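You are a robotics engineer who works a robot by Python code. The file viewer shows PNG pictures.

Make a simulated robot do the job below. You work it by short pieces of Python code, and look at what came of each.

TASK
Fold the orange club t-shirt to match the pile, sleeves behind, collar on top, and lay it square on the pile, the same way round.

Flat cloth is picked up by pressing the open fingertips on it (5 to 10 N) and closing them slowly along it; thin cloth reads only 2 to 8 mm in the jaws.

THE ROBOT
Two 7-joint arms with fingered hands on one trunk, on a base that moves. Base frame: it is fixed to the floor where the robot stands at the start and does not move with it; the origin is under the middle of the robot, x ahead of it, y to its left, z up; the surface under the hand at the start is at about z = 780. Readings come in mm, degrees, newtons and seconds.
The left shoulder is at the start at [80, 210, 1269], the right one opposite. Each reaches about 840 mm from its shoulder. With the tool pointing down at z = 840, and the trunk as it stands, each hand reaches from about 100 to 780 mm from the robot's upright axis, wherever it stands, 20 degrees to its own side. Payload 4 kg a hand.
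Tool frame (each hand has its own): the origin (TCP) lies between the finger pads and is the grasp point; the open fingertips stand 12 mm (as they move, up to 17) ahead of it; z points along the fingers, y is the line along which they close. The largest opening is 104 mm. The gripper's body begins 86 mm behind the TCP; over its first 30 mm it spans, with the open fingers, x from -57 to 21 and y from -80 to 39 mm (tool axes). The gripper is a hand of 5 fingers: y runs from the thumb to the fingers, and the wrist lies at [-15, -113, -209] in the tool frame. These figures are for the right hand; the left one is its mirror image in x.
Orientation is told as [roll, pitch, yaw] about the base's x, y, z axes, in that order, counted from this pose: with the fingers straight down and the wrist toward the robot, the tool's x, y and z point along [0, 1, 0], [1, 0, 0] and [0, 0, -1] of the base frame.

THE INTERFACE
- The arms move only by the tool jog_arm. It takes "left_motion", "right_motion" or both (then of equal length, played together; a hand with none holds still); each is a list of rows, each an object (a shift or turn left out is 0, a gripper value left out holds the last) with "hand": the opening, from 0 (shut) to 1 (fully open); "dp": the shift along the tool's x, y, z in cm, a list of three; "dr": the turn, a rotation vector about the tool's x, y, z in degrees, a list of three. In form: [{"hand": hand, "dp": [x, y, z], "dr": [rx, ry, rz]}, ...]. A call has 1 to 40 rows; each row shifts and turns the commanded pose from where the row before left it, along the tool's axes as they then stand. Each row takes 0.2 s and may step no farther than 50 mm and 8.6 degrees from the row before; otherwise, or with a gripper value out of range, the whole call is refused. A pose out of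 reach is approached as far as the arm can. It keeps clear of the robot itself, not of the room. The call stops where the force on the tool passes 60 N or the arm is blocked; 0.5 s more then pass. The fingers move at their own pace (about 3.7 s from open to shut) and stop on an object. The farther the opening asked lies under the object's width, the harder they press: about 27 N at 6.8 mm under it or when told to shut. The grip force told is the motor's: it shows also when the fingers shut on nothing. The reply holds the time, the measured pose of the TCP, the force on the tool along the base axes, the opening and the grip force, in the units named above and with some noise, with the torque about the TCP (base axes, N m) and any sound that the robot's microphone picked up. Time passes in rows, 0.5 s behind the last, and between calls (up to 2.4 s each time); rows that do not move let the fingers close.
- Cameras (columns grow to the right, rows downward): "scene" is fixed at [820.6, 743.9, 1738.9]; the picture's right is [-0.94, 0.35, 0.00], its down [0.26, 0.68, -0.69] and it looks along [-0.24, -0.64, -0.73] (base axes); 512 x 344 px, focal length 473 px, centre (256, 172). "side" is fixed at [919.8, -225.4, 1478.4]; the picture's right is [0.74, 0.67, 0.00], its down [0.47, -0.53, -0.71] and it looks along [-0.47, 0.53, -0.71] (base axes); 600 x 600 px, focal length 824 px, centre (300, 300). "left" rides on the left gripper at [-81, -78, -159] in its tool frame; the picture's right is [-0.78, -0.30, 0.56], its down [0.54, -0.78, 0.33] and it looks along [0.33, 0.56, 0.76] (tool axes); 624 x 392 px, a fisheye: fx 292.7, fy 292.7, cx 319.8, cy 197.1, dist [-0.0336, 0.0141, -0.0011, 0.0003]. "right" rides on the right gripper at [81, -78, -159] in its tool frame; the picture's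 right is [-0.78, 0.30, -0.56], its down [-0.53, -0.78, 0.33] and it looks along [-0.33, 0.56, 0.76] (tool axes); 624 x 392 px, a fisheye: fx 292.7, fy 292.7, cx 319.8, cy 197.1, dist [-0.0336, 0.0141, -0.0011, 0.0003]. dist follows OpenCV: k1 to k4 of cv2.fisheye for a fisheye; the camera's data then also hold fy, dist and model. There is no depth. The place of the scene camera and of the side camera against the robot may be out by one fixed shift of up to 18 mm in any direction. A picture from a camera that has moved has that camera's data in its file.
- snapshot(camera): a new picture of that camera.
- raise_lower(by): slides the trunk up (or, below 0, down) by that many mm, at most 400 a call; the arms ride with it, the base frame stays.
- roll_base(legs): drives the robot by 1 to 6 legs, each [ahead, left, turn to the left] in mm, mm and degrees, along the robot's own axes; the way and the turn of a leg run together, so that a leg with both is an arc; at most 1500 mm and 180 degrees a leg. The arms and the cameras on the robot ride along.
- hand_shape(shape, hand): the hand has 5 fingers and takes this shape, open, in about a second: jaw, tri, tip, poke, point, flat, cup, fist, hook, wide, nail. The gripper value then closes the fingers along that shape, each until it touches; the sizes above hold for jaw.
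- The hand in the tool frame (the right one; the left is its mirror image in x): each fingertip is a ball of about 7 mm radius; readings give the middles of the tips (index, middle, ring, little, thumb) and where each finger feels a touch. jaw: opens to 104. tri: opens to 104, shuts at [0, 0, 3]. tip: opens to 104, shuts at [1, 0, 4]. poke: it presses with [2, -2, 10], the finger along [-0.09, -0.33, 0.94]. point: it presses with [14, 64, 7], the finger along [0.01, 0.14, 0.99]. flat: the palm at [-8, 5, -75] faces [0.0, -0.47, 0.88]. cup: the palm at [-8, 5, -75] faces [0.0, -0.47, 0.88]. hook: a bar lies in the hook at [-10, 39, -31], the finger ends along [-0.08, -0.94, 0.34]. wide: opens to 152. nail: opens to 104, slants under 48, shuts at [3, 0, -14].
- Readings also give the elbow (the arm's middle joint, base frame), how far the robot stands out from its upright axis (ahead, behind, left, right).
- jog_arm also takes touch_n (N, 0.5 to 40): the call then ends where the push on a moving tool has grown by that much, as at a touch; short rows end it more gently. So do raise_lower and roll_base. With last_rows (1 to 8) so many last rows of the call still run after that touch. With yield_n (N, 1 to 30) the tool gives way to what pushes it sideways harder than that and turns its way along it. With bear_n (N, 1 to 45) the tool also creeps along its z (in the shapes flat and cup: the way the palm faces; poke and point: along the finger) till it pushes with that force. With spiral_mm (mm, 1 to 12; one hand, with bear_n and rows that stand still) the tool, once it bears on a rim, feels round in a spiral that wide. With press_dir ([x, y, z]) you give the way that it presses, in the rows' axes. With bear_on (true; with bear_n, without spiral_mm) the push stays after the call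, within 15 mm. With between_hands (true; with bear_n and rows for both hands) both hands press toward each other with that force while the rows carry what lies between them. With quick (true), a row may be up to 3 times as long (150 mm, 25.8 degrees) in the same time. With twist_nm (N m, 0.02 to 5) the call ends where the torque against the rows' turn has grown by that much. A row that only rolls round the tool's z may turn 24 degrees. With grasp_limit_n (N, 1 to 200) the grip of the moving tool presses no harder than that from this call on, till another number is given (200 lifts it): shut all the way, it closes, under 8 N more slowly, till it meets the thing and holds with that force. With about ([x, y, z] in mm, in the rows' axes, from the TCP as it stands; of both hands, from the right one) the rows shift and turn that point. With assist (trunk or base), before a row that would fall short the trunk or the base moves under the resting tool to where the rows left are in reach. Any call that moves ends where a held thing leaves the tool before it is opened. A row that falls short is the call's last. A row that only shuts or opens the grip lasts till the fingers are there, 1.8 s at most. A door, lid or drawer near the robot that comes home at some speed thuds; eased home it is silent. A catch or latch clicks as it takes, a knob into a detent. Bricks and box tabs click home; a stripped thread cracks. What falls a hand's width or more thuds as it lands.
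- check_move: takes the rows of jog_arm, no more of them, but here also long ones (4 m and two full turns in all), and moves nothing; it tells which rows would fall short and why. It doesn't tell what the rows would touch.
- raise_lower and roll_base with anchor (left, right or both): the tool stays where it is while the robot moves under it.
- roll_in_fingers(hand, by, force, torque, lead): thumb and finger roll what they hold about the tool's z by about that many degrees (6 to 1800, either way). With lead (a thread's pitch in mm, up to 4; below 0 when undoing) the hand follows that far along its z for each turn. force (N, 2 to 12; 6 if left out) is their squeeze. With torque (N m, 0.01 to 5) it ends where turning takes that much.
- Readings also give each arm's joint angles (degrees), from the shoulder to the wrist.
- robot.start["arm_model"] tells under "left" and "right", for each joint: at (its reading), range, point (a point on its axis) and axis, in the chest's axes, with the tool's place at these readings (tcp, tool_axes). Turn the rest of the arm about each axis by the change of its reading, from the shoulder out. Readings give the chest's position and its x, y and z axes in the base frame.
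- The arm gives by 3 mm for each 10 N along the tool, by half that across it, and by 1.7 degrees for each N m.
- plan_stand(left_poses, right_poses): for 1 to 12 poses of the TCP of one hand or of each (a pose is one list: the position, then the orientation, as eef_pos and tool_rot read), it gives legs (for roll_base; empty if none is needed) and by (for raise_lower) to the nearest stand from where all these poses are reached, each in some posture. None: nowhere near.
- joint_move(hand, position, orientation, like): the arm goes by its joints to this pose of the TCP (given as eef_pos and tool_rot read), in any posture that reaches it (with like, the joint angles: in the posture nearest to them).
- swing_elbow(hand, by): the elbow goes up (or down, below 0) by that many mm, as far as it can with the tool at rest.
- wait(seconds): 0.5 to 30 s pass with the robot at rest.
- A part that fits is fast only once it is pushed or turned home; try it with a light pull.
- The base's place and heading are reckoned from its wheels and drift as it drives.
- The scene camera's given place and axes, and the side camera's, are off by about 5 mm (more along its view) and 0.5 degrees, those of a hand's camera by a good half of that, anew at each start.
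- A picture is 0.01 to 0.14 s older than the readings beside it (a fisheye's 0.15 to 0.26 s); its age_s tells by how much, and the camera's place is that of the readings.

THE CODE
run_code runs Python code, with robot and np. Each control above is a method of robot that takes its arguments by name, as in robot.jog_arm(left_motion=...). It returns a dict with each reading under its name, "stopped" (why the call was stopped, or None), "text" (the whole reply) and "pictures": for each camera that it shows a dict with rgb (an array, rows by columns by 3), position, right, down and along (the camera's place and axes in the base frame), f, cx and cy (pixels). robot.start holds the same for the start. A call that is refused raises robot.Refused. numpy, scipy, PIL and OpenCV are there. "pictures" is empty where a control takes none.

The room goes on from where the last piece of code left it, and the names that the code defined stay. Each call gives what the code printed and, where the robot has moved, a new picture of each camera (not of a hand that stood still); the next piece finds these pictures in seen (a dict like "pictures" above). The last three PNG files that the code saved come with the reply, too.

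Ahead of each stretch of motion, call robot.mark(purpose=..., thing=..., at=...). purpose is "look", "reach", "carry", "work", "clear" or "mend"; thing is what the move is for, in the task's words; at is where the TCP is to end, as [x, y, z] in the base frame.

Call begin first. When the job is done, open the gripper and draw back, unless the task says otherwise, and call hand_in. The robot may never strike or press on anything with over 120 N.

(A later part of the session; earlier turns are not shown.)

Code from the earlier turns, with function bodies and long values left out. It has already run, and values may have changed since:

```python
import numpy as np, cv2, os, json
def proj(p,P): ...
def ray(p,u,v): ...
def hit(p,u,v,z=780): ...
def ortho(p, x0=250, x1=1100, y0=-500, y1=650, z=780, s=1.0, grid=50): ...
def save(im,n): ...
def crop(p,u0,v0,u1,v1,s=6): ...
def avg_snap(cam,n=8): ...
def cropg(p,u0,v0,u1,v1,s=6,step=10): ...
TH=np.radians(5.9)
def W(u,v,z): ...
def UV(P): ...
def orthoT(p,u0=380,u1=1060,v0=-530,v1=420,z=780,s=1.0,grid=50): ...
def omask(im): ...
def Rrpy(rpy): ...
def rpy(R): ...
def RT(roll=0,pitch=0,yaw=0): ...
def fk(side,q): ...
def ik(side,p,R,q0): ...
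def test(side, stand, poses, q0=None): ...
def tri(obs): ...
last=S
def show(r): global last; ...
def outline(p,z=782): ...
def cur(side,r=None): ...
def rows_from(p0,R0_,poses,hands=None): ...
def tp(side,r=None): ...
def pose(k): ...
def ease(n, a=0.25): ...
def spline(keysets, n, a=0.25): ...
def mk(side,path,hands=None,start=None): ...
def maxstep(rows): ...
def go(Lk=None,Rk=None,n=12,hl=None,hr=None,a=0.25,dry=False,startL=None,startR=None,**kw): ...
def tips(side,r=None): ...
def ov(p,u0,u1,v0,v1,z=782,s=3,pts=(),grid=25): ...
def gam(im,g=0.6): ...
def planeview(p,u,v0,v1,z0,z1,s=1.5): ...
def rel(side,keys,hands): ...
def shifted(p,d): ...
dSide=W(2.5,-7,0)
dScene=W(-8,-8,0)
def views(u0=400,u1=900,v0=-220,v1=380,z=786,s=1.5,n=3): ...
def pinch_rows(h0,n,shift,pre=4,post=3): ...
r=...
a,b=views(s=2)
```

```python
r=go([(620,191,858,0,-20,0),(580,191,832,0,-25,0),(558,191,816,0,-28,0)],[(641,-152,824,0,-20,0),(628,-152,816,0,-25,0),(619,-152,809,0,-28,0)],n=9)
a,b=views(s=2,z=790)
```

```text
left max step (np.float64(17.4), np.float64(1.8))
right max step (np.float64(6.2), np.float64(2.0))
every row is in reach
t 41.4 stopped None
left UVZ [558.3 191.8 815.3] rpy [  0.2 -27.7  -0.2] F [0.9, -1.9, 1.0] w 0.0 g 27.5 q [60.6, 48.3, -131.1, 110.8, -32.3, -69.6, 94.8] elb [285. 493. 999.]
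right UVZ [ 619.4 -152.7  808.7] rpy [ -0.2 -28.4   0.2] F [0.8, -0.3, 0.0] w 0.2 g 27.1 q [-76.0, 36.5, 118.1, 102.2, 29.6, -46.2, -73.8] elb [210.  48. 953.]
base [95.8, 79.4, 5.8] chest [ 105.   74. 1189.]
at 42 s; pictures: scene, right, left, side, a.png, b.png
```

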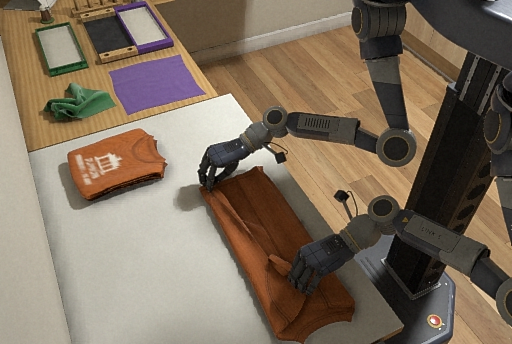

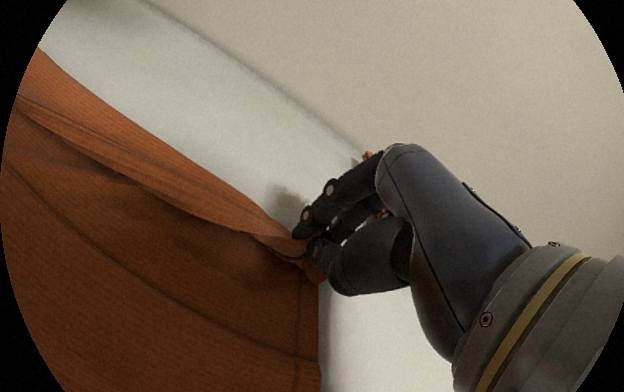

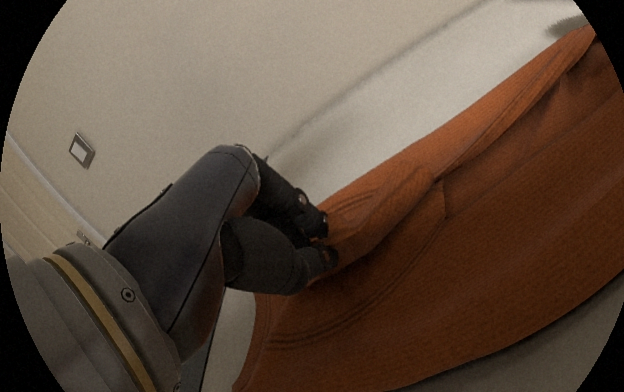

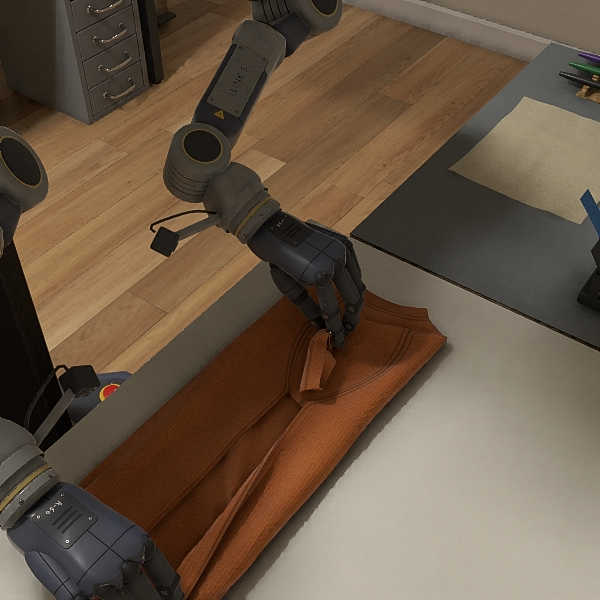

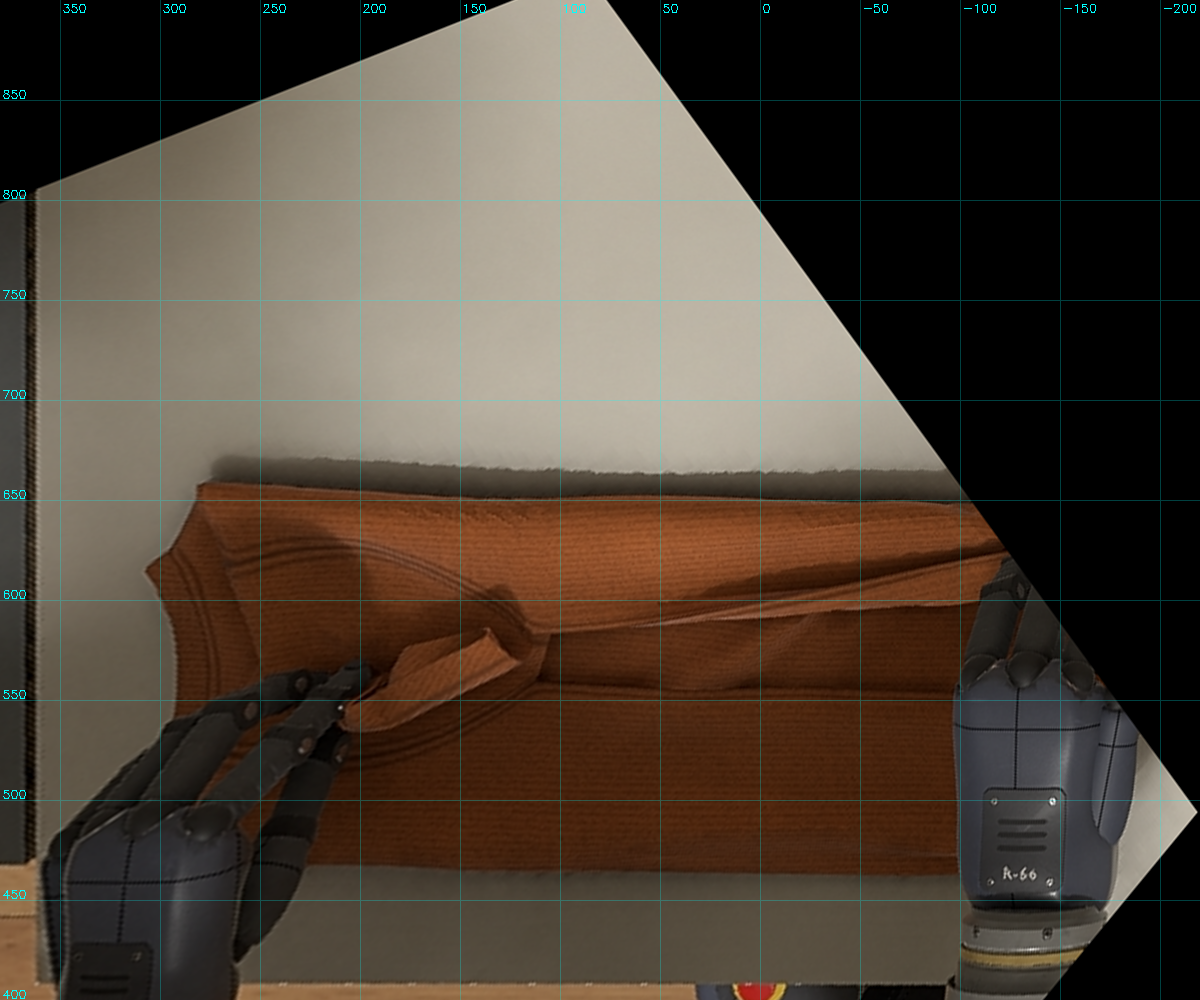

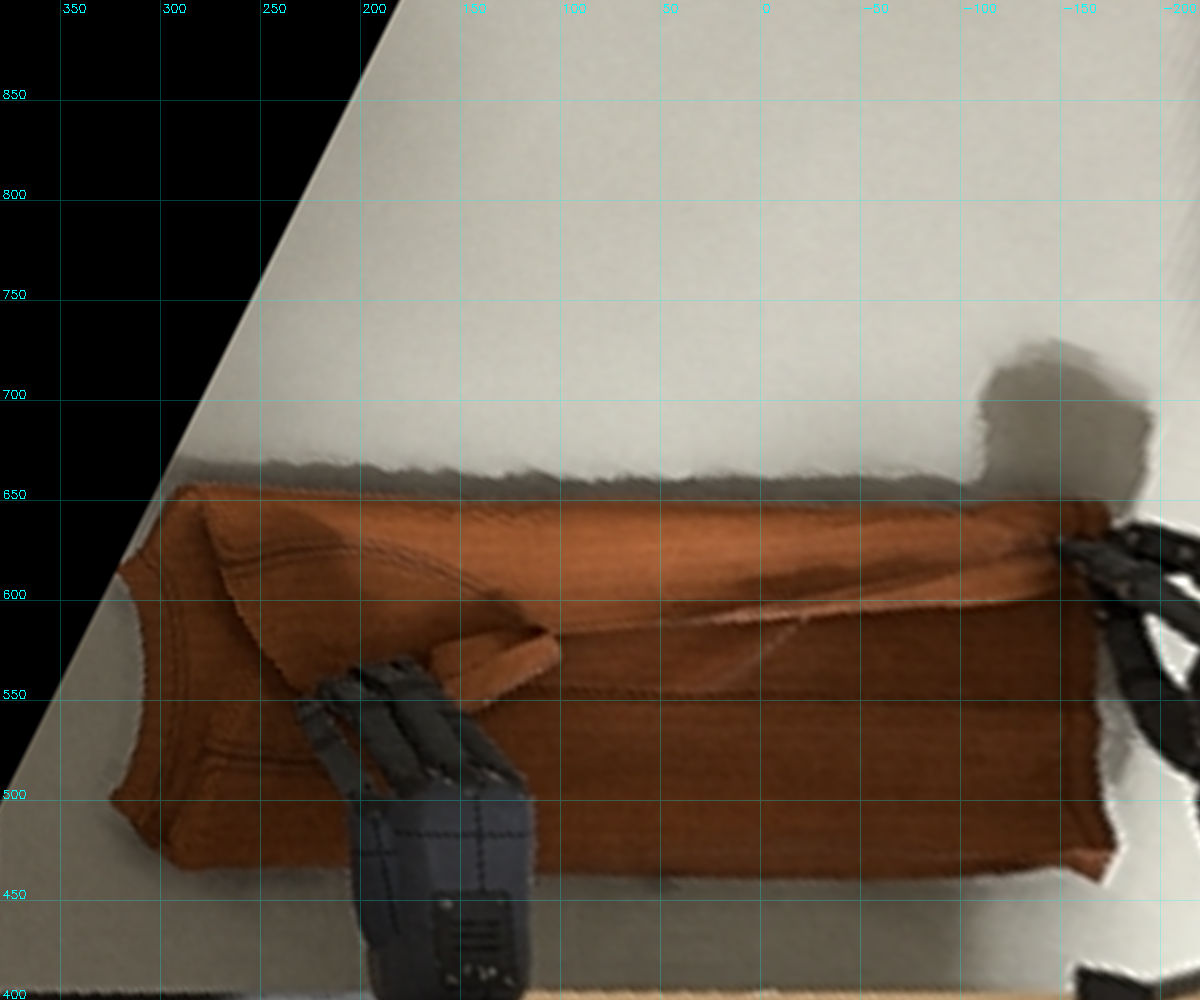

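```python
robot.mark(purpose='clear',thing='orange club t-shirt',at=list(W(510,185,880)))
kl=[(-2,0,0,0,1,0),(-5,0,1,0,3,0),(-8,0,1,0,5,0),(-12,0,2,0,8,0),(-17,0,2,0,11,0),(-24,0,2,0,14,0),(-33,-2,3,0,16,0),(-43,-4,6,0,17,0),(-52,-6,15,0,18,0),(-57,-8,32,0,19,0),(-57,-10,52,0,20,0),(-55,-12,68,0,21,0)]
kr=[(-2,0,0,0,1,0),(-4,0,1,0,3,0),(-7,0,1,0,5,0),(-10,0,2,0,8,0),(-14,0,2,0,11,0),(-19,0,2,0,14,0),(-26,0,3,0,16,0),(-33,0,6,0,17,0),(-39,0,15,0,18,0),(-42,-3,32,0,19,0),(-40,-10,52,0,20,0),(-35,-20,68,0,21,0)]
r=robot.jog_arm(left_motion=rel('left',kl,[0.3]*12),right_motion=rel('right',kr,[0.3]*12));show(r)
a,b=views(s=2,z=790)
```

```text
t 44.4 stopped None
left UVZ [503.  179.5 883.6] rpy [ 0.2 -7.  -0.3] F [-0.4, 0.4, -1.9] w 30.6 g 0.0 q [51.6, 52.1, -107.3, 127.7, 7.2, -89.8, 73.6] elb [ 318.  483. 1009.]
right UVZ [ 584.3 -172.8  876.4] rpy [ 0.1 -7.  -0.1] F [0.7, -1.0, -0.4] w 33.1 g 0.0 q [-55.3, 49.8, 94.7, 114.4, -14.5, -77.1, -56.8] elb [297.  64. 996.]
base [95.8, 79.4, 5.8] chest [ 105.   74. 1188.]
at 44 s; pictures: scene, right, left, side, a.png, b.png
```

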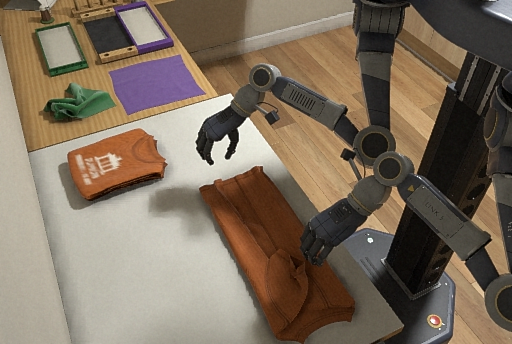

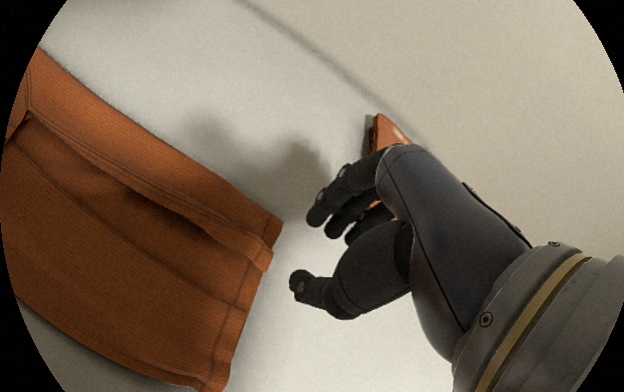

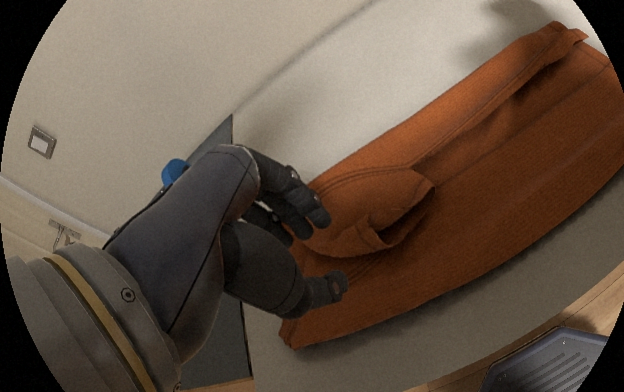

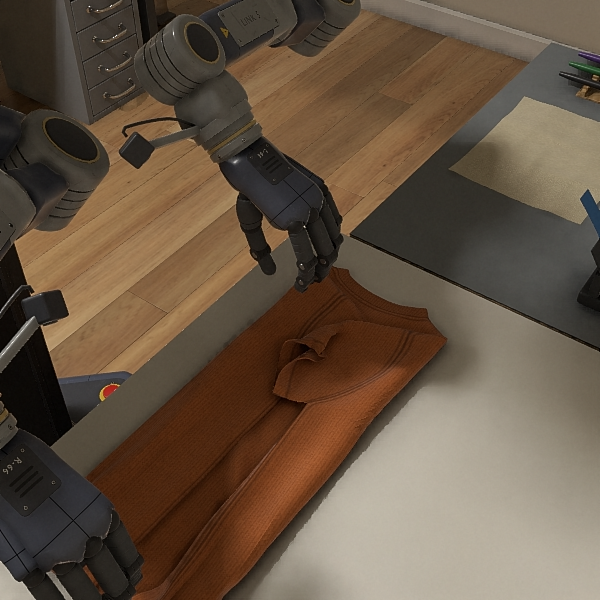

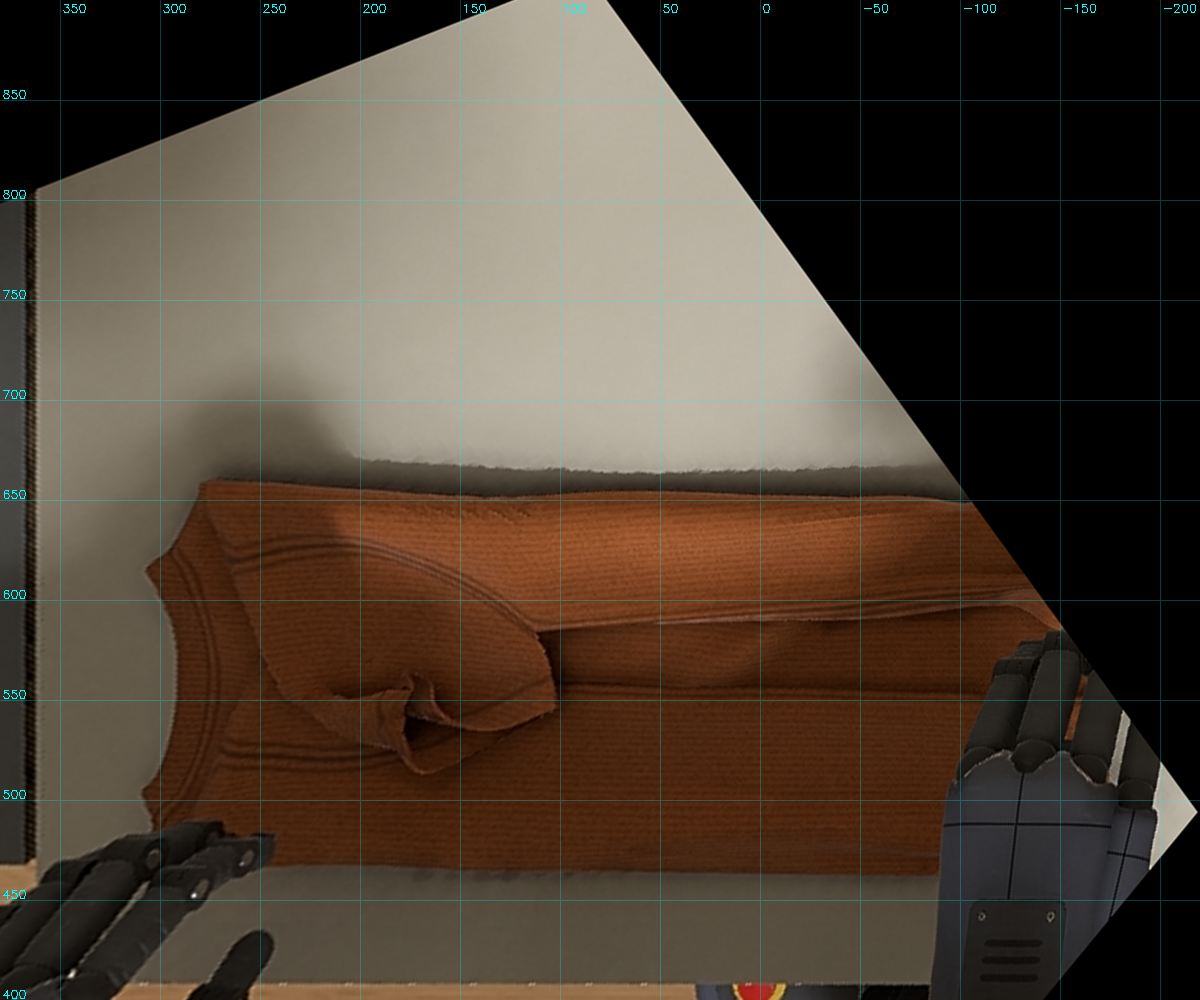

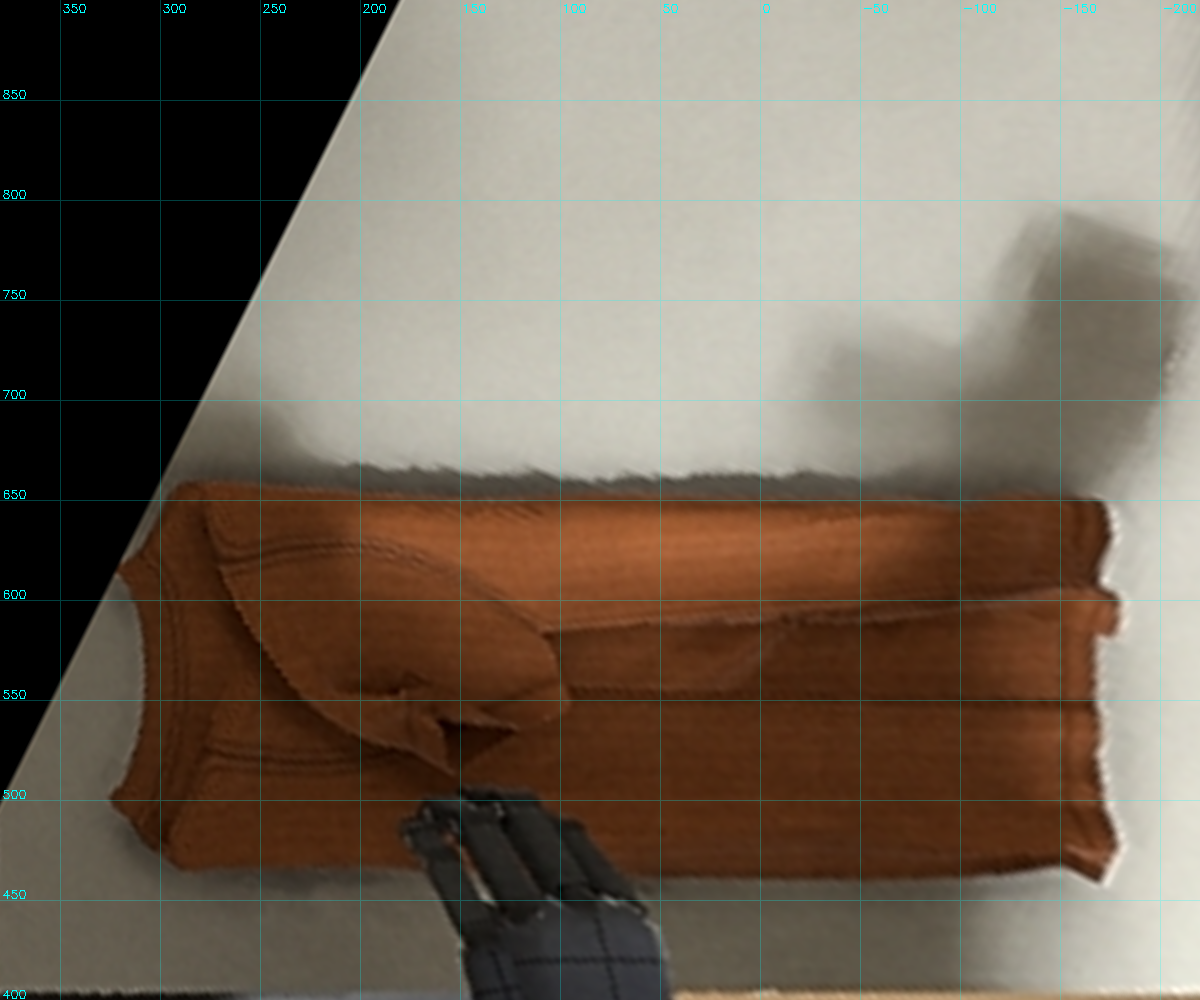

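```python
l=avg_snap('left',6);rr=avg_snap('right',6);sd=shifted(avg_snap('side',6),dSide);sc=shifted(avg_snap('scene',6),dScene)
save(gam(cropg(l,290,140,460,290,7),0.55),'a.png')
save(gam(cropg(sd,250,290,400,430,8),0.55),'b.png')
save(gam(cropg(rr,100,160,310,392,5),0.55),'c.png')
```

```text
at 44 s; pictures: a.png, b.png, c.png
```

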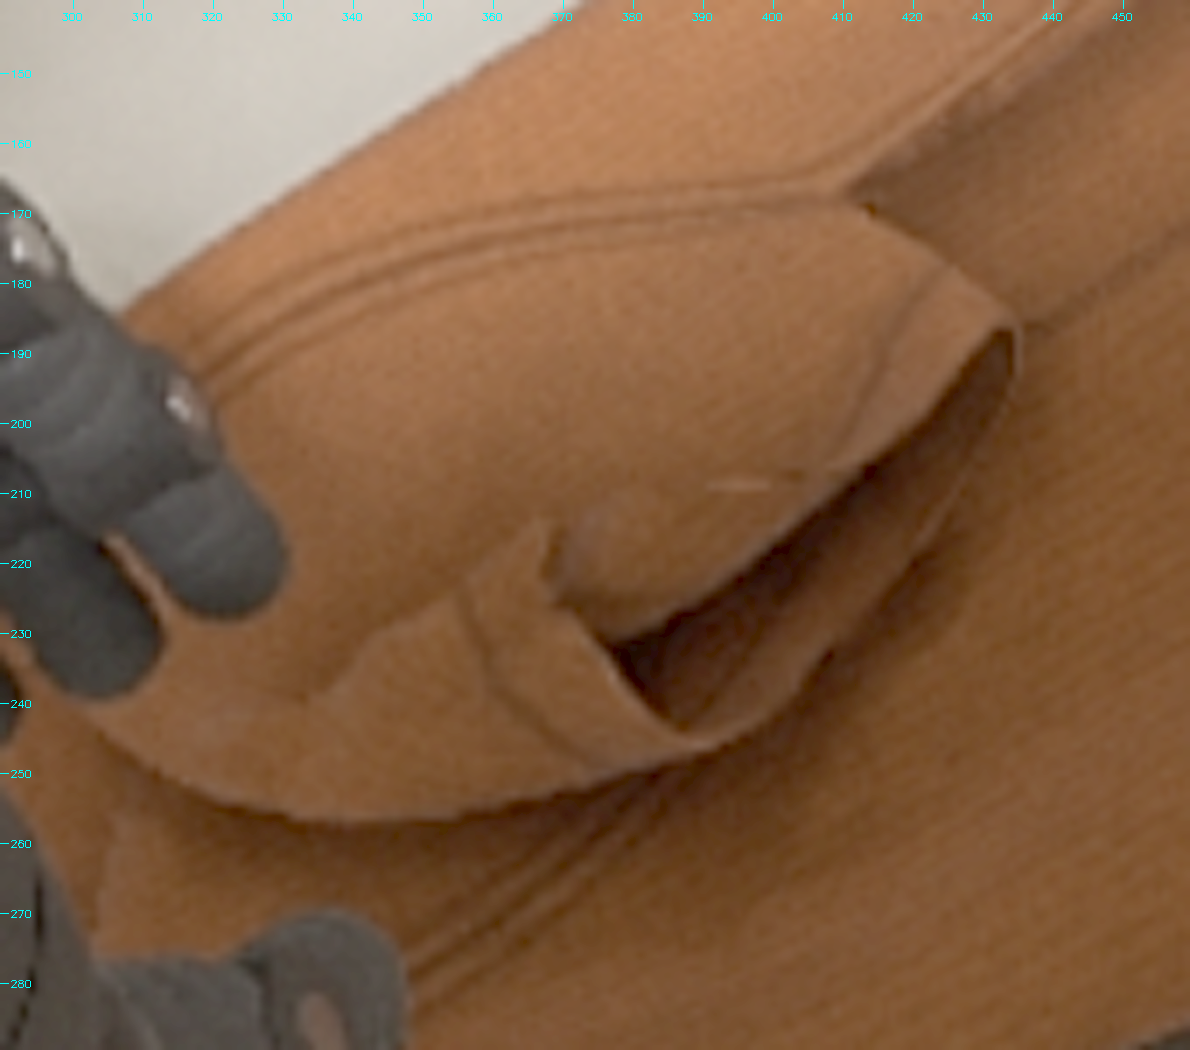

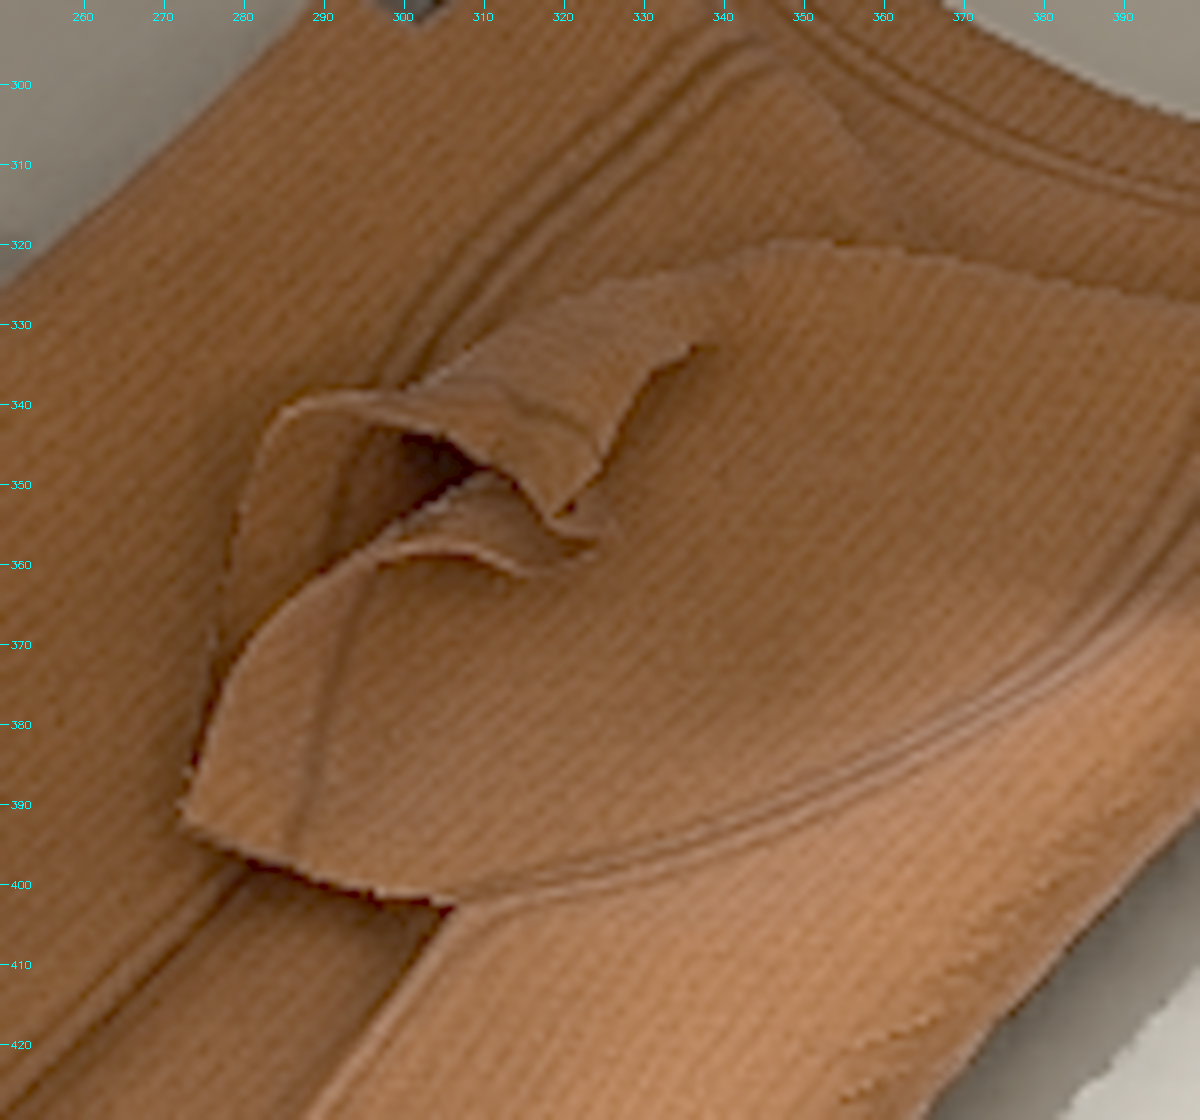

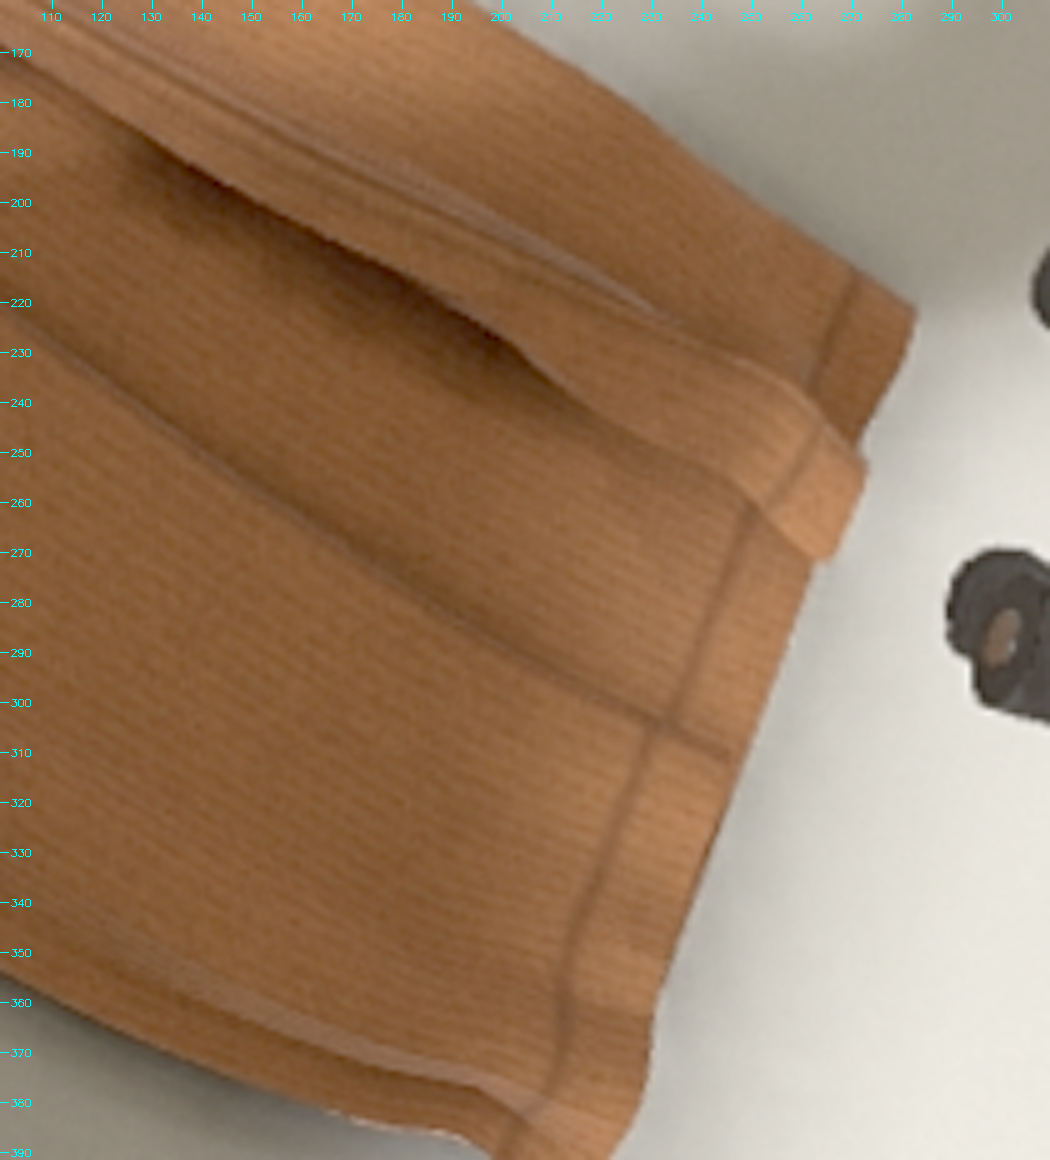

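```python
for name,o in dict(tip=[(l,(367,214)),(sd,(319,354))],cuffcorner=[(l,(433,186)),(sd,(272.5,392))],underarm=[(l,(411,167)),(sd,(306,402.5))],curl=[(l,(389,246)),(sd,(287,340))],seam=[(l,(355,223)),(sd,(326,343))]).items():
    X,e=tri(o);print(name,np.round(UV(X),1),e)
print('hem far corner',np.round(UV(hit(rr,283,222,790))),np.round(UV(hit(rr,283,222,783))))
print('hem flap corner',np.round(UV(hit(rr,265,272,790))),'hem mid',np.round(UV(hit(rr,246,312,786))),'hem near',np.round(UV(hit(rr,223,390,788))))
save(np.hstack([ov(l,420,700,20,360,z=788,s=2),ov(rr,420,700,-230,110,z=788,s=2)]),'a.png')
```

```text
tip [563.4 165.  806.1] [array([ 1.1, -0. ]), array([ 0.7, -0.7])]
cuffcorner [552.2  96.8 801. ] [array([1.2, 0. ]), array([ 0.9, -0.6])]
underarm [587.4 106.1 799.2] [array([-0.1,  0. ]), array([-0.1,  0. ])]
curl [522.6 159.6 805.3] [array([-0.8,  0. ]), array([-0.5,  0.4])]
seam [561.3 180.1 808.1] [array([0.2, 0. ]), array([ 0.1, -0.1])]
hem far corner [ 650. -175.  790.] [ 655. -177.  783.]
hem flap corner [ 592. -176.  790.] hem mid [ 550. -173.  786.] hem near [ 477. -176.  788.]
at 44 s; pictures: a.png
```

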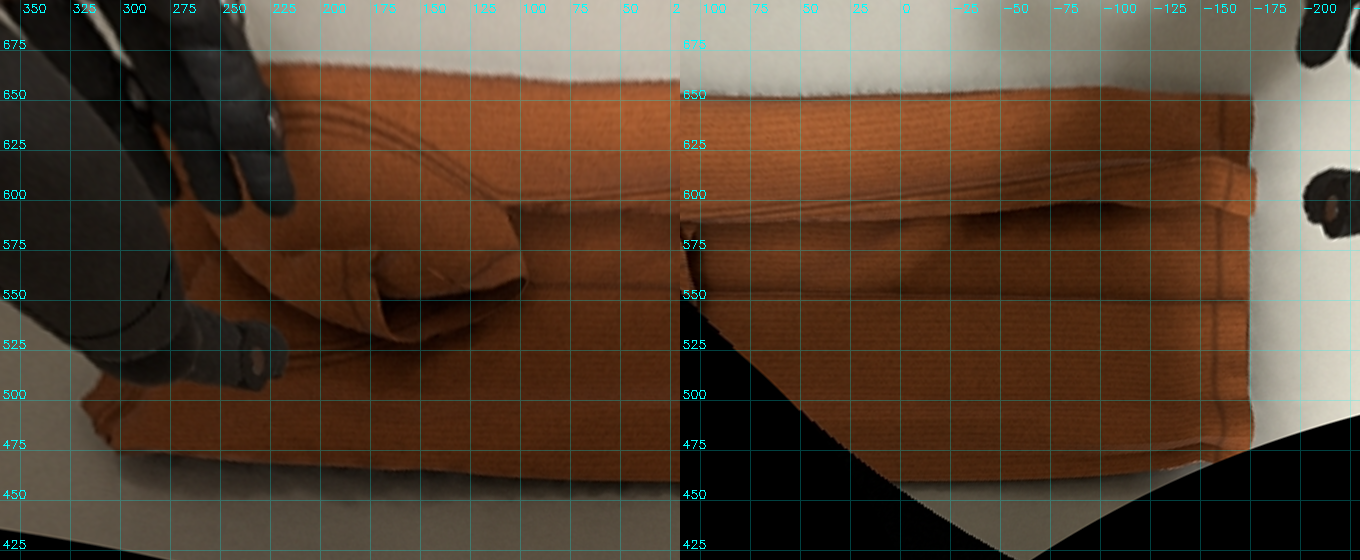

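```python
st=(105,74,1188)
def RTt(roll,pitch,yaw):  # lean in the hand's own frame, then yaw (same as rpy order)
    return Rrpy([roll,pitch,yaw])
q0=np.array(last['right_joint angles'])
for yaw in (90,75):
  for like in ([40,60,-70,80,30,-60,-40],[20,45,-30,80,0,-70,-70]):
    qg=test('right',st,[(628,-164,860,0,0,yaw)],q0=np.array(like,float))
    dev=[]
    for s in np.linspace(0,1,7):
        p,R,pts=fk('right',q0+(qg-q0)*s);dev.append(tuple(np.round(p+st).astype(int).tolist()))
    print('   ',dev)
    test('right',st,[(628,-152,793,0,0,yaw),(628,-50,900,0,0,yaw),(628,70,985,0,0,yaw),(628,170,905,0,0,yaw),(628,270,820,0,5,yaw)],q0=qg);print()
test('left',st,[(490,50,900,0,0,-40),(482,-164,850,0,0,-90),(482,-152,793,0,0,-90),(482,-50,900,0,-5,-90),(482,70,985,0,-12,-90),(482,170,905,0,-18,-90),(482,270,820,0,-25,-90)],q0=np.array(last['left_joint angles']))
```

```text
right (628, -164, 860, 0, 0, 90) err 0.0 [ 42  55 -53  61  78 -95 -82] elbow [ 351. -308. 1006.]
    [(584, -172, 878), (690, -142, 993), (739, -104, 1081), (750, -68, 1102), (740, -60, 1053), (702, -94, 960), (628, -164, 860)]
right (628, -152, 793, 0, 0, 90) err 0.0 [ 40  50 -55  55  76 -88 -88] elbow [ 344. -292.  987.]
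right (628, -50, 900, 0, 0, 90) err 0.0 [ 31  56 -53  70  78 -91 -64] elbow [ 382. -275. 1010.]
right (628, 70, 985, 0, 0, 90) err 0.0 [ 15  67 -50  70  79 -90 -46] elbow [ 441. -220. 1059.]
right (628, 170, 905, 0, 0, 90) err 0.0 [  1  63 -54  58  74 -76 -47] elbow [ 444. -157. 1041.]
right (628, 270, 820, 0, 5, 90) err 0.0 [-23  67 -54  25  74 -62 -54] elbow [ 438.  -44. 1061.]

right (628, -164, 860, 0, 0, 90) err 0.0 [  23   46  -11   61   47 -111  -90] elbow [ 367. -218.  965.]
    [(584, -172, 878), (658, -149, 934), (700, -128, 974), (716, -114, 984), (709, -113, 962), (680, -130, 915), (628, -164, 860)]
right (628, -152, 793, 0, 0, 90) err 0.0 [  22   41  -12   55   45 -102  -96] elbow [ 352. -209.  950.]
right (628, -50, 900, 0, 0, 90) err 0.0 [  10   46  -12   70   48 -109  -73] elbow [ 380. -176.  964.]
right (628, 70, 985, 0, 0, 90) err 0.0 [  -5   56  -12   70   49 -108  -55] elbow [ 422. -122. 1006.]
right (628, 170, 905, 0, 0, 90) err 0.0 [-15  53 -15  58  45 -90 -55] elbow [405. -82. 994.]
right (628, 270, 820, 0, 5, 90) err 0.0 [-30  63 -18  25  42 -69 -58] elbow [ 408.  -13. 1034.]

right (628, -164, 860, 0, 0, 75) err 0.0 [ 47  51 -55  70  75 -88 -67] elbow [ 325. -315.  991.]
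    [(584, -172, 878), (688, -160, 999), (736, -134, 1091), (749, -102, 1116), (741, -88, 1068), (705, -111, 970), (628, -164, 860)]
right (628, -152, 793, 0, 0, 75) err 0.0 [ 46  46 -57  64  72 -81 -73] elbow [ 316. -298.  971.]
right (628, -50, 900, 0, 0, 75) err 0.0 [ 36  53 -56  79  72 -85 -48] elbow [ 362. -286.  998.]
right (628, 70, 985, 0, 0, 75) err 0.0 [ 18  65 -53  78  73 -84 -29] elbow [ 431. -234. 1050.]
right (628, 170, 905, 0, 0, 75) err 0.0 [  4  60 -58  67  65 -70 -27] elbow [ 436. -172. 1031.]
right (628, 270, 820, 0, 5, 75) err 0.0 [-19  64 -58  37  65 -57 -30] elbow [ 438.  -66. 1046.]

right (628, -164, 860, 0, 0, 75) err 0.0 [  24   41  -11   70   46 -105  -77] elbow [ 345. -215.  947.]
    [(584, -172, 878), (654, -162, 937), (695, -150, 978), (711, -140, 988), (705, -136, 965), (678, -145, 918), (628, -164, 860)]
right (628, -152, 793, 0, 0, 75) err 0.0 [ 23  36 -12  64  44 -96 -82] elbow [ 327. -204.  933.]
right (628, -50, 900, 0, 0, 75) err 0.0 [  12   41  -13   79   45 -103  -59] elbow [ 359. -178.  948.]
right (628, 70, 985, 0, 0, 75) err 0.0 [  -3   53  -14   78   44 -103  -40] elbow [ 409. -129.  991.]
right (628, 170, 905, 0, 0, 75) err 0.0 [-14  49 -19  67  39 -85 -38] elbow [391. -92. 976.]
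right (628, 270, 820, 0, 5, 75) err 0.0 [-29  57 -21  37  36 -66 -37] elbow [ 397.  -27. 1009.]

left (490, 50, 900, 0, 0, -40) err 0.0 [ 29  62 -92 116  37 -74  46] elbow [ 404.  428. 1047.]
left (482, -164, 850, 0, 0, -90) err 0.0 [-12  63 -77  68  70 -54 -16] elbow [ 445.  245. 1047.]
left (482, -152, 793, 0, 0, -90) err 0.0 [-11  57 -80  64  69 -49 -21] elbow [ 431.  254. 1022.]
left (482, -50, 900, 0, -5, -90) err 0.0 [ 15  59 -79  93  73 -61 -20] elbow [ 426.  366. 1033.]
left (482, 70, 985, 0, -12, -90) err 0.0 [ 39  59 -70 108  89 -73 -31] elbow [ 367.  458. 1029.]
left (482, 170, 905, 0, -18, -90) err 0.0 [ 66  44 -80 103  94 -80 -61] elbow [248. 478. 969.]
left (482, 270, 820, 0, -25, -90) err 0.0 [ 80  38 -81  82  99 -91 -91] elbow [197. 465. 950.]
at 44 s; pictures: none, as the robot has not moved
```

```python
Rr=[(628,-164,850,0,0,85),(628,-152,793,0,0,85),(628,-50,900,0,0,85),(628,70,985,0,0,85),(628,170,905,0,0,85),(628,270,820,0,0,85)]
L=[(482,-164,850,0,0,-90),(482,-152,793,0,0,-90),(482,-50,900,0,-5,-90),(482,70,985,0,-12,-90),(482,170,905,0,-18,-90),(482,270,820,0,-25,-90)]
print(robot.check_move(left_motion=mk('left',L),right_motion=mk('right',Rr))['text'])
print(robot.check_move(right_motion=mk('right',Rr[:2]))['text'])
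```

```text
left hand would fall short: row 1 (row 1: the arm would meet the other arm; short by 110.0 mm and 29.0 degrees; another posture of the arm reaches the last pose; with assist the robot looks for a place from which the rows are in reach)
left fingertips at the last pose, as now bent (base frame): [[448.0, 296.0, 825.0], [465.0, 298.0, 825.0], [481.0, 300.0, 828.0], [496.0, 304.0, 841.0], [450.0, 339.0, 806.0]]
right fingertips at the last pose, as now bent (base frame): [[589.0, 356.0, 817.0], [606.0, 357.0, 817.0], [622.0, 357.0, 821.0], [638.0, 359.0, 833.0], [596.0, 309.0, 818.0]]
every row is in reach
right fingertips at the last pose, as now bent (base frame): [[634.0, -63.0, 789.0], [651.0, -63.0, 790.0], [667.0, -63.0, 794.0], [683.0, -60.0, 806.0], [641.0, -110.0, 790.0]]
at 44 s; pictures: scene, side
```

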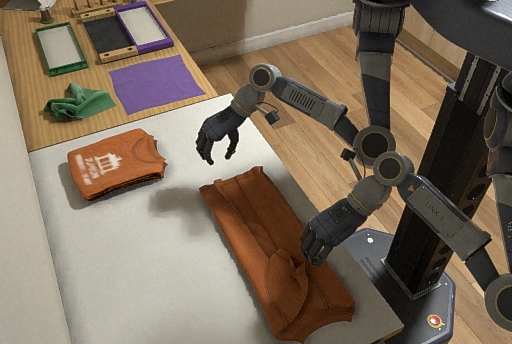

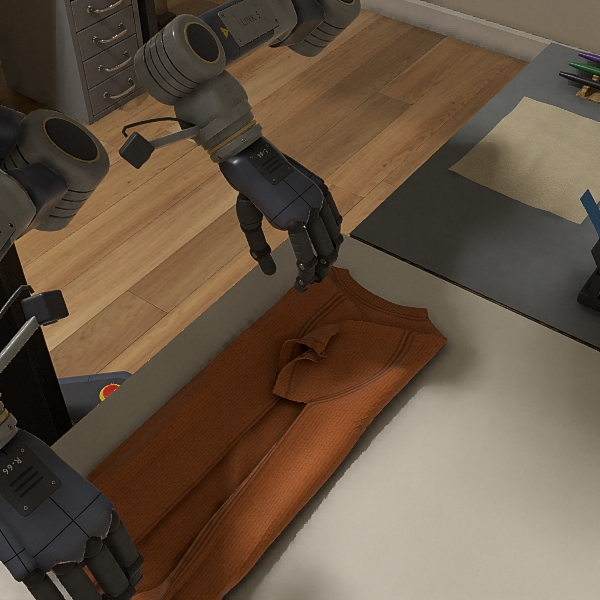

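```python
qg=test('right',st,[(628,-164,860,0,0,85)],q0=np.array([34,50,-36,63,64,-100,-82.]))
robot.mark(purpose='reach',thing='orange club t-shirt',at=list(W(628,-164,795)))
r=robot.joint_move(hand='right',position=[float(x) for x in W(628,-164,860)],orientation=[0,0,85+float(np.degrees(TH))],like=[float(x) for x in qg]);show(r)
print(robot.check_move(left_motion=mk('left',L),right_motion=mk('right',Rr))['text'])
```

```text
right (628, -164, 860, 0, 0, 85) err 0.0 [  36   48  -35   64   64 -101  -80] elbow [ 348. -271.  975.]
t 48.6 stopped None
left UVZ [503.  179.7 883.3] rpy [ 0.2 -7.  -0.2] F [1.1, -0.2, -0.1] w 30.6 g 0.0 q [51.9, 52.1, -107.6, 127.7, 7.0, -89.6, 73.7] elb [ 317.  484. 1009.]
right UVZ [ 627.9 -164.7  860.1] rpy [ 0.   0.1 85.1] F [0.3, -1.2, 0.7] w 33.1 g 0.1 q [35.1, 47.4, -33.4, 64.8, 62.8, -101.8, -80.0] elb [ 346. -267.  973.]
base [95.8, 79.4, 5.8] chest [ 105.   73. 1188.]
every row is in reach
left fingertips at the last pose, as now bent (base frame): [[448.0, 295.0, 826.0], [465.0, 298.0, 825.0], [481.0, 300.0, 828.0], [496.0, 304.0, 842.0], [450.0, 339.0, 807.0]]
right fingertips at the last pose, as now bent (base frame): [[591.0, 357.0, 817.0], [608.0, 357.0, 817.0], [624.0, 357.0, 821.0], [640.0, 359.0, 833.0], [598.0, 310.0, 818.0]]
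at 49 s; pictures: scene, right, side
```

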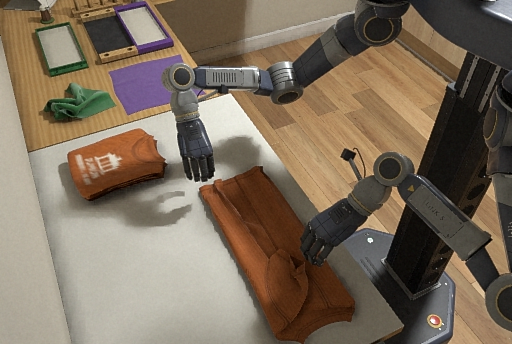

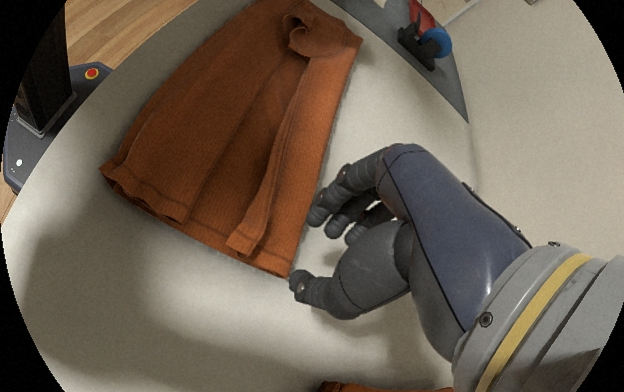

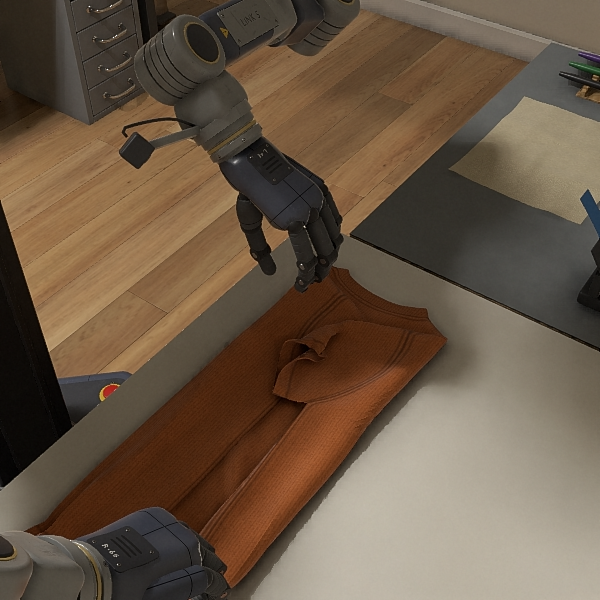

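```python
rr=avg_snap('right',4)
save(gam(cropg(rr,85,130,330,300,5),0.6),'b.png')
r=go([(492,20,890,0,-3,-42),(485,-130,860,0,0,-82),(484,-164,820,0,0,-90)],[(627.5,-164.5,850,0,0,86),(627,-164,835,0,0,88),(626,-164,820,0,0,88)],n=16,hl=0.32,hr=0.32)
a=avg_snap('left',3);b=avg_snap('right',3)
save(np.hstack([ov(a,420,690,-230,-50,z=788,pts=tips('left')),ov(b,420,690,-230,-50,z=788,pts=tips('right'))]),'a.png')
```

```text
left max step (np.float64(29.2), np.float64(7.9))
right max step (np.float64(6.1), np.float64(0.5))
every row is in reach
t 52.8 stopped None
left UVZ [ 483.3 -165.2  820.2] rpy [ -0.1   0.1 -90.1] F [0.3, -0.9, 2.7] w 32.2 g 0.1 q [-12.0, 65.2, -86.8, 65.2, 75.8, -46.6, -16.3] elb [ 453.  246. 1062.]
right UVZ [ 625.5 -163.5  820.7] rpy [ 0.2 -0.1 87.6] F [0.4, 0.0, 0.1] w 34.3 g 0.0 q [34.6, 45.2, -34.6, 60.5, 61.6, -98.8, -86.2] elb [ 341. -260.  965.]
base [95.8, 79.4, 5.8] chest [ 106.   72. 1188.]
at 53 s; pictures: scene, right, left, side, b.png, a.png
```

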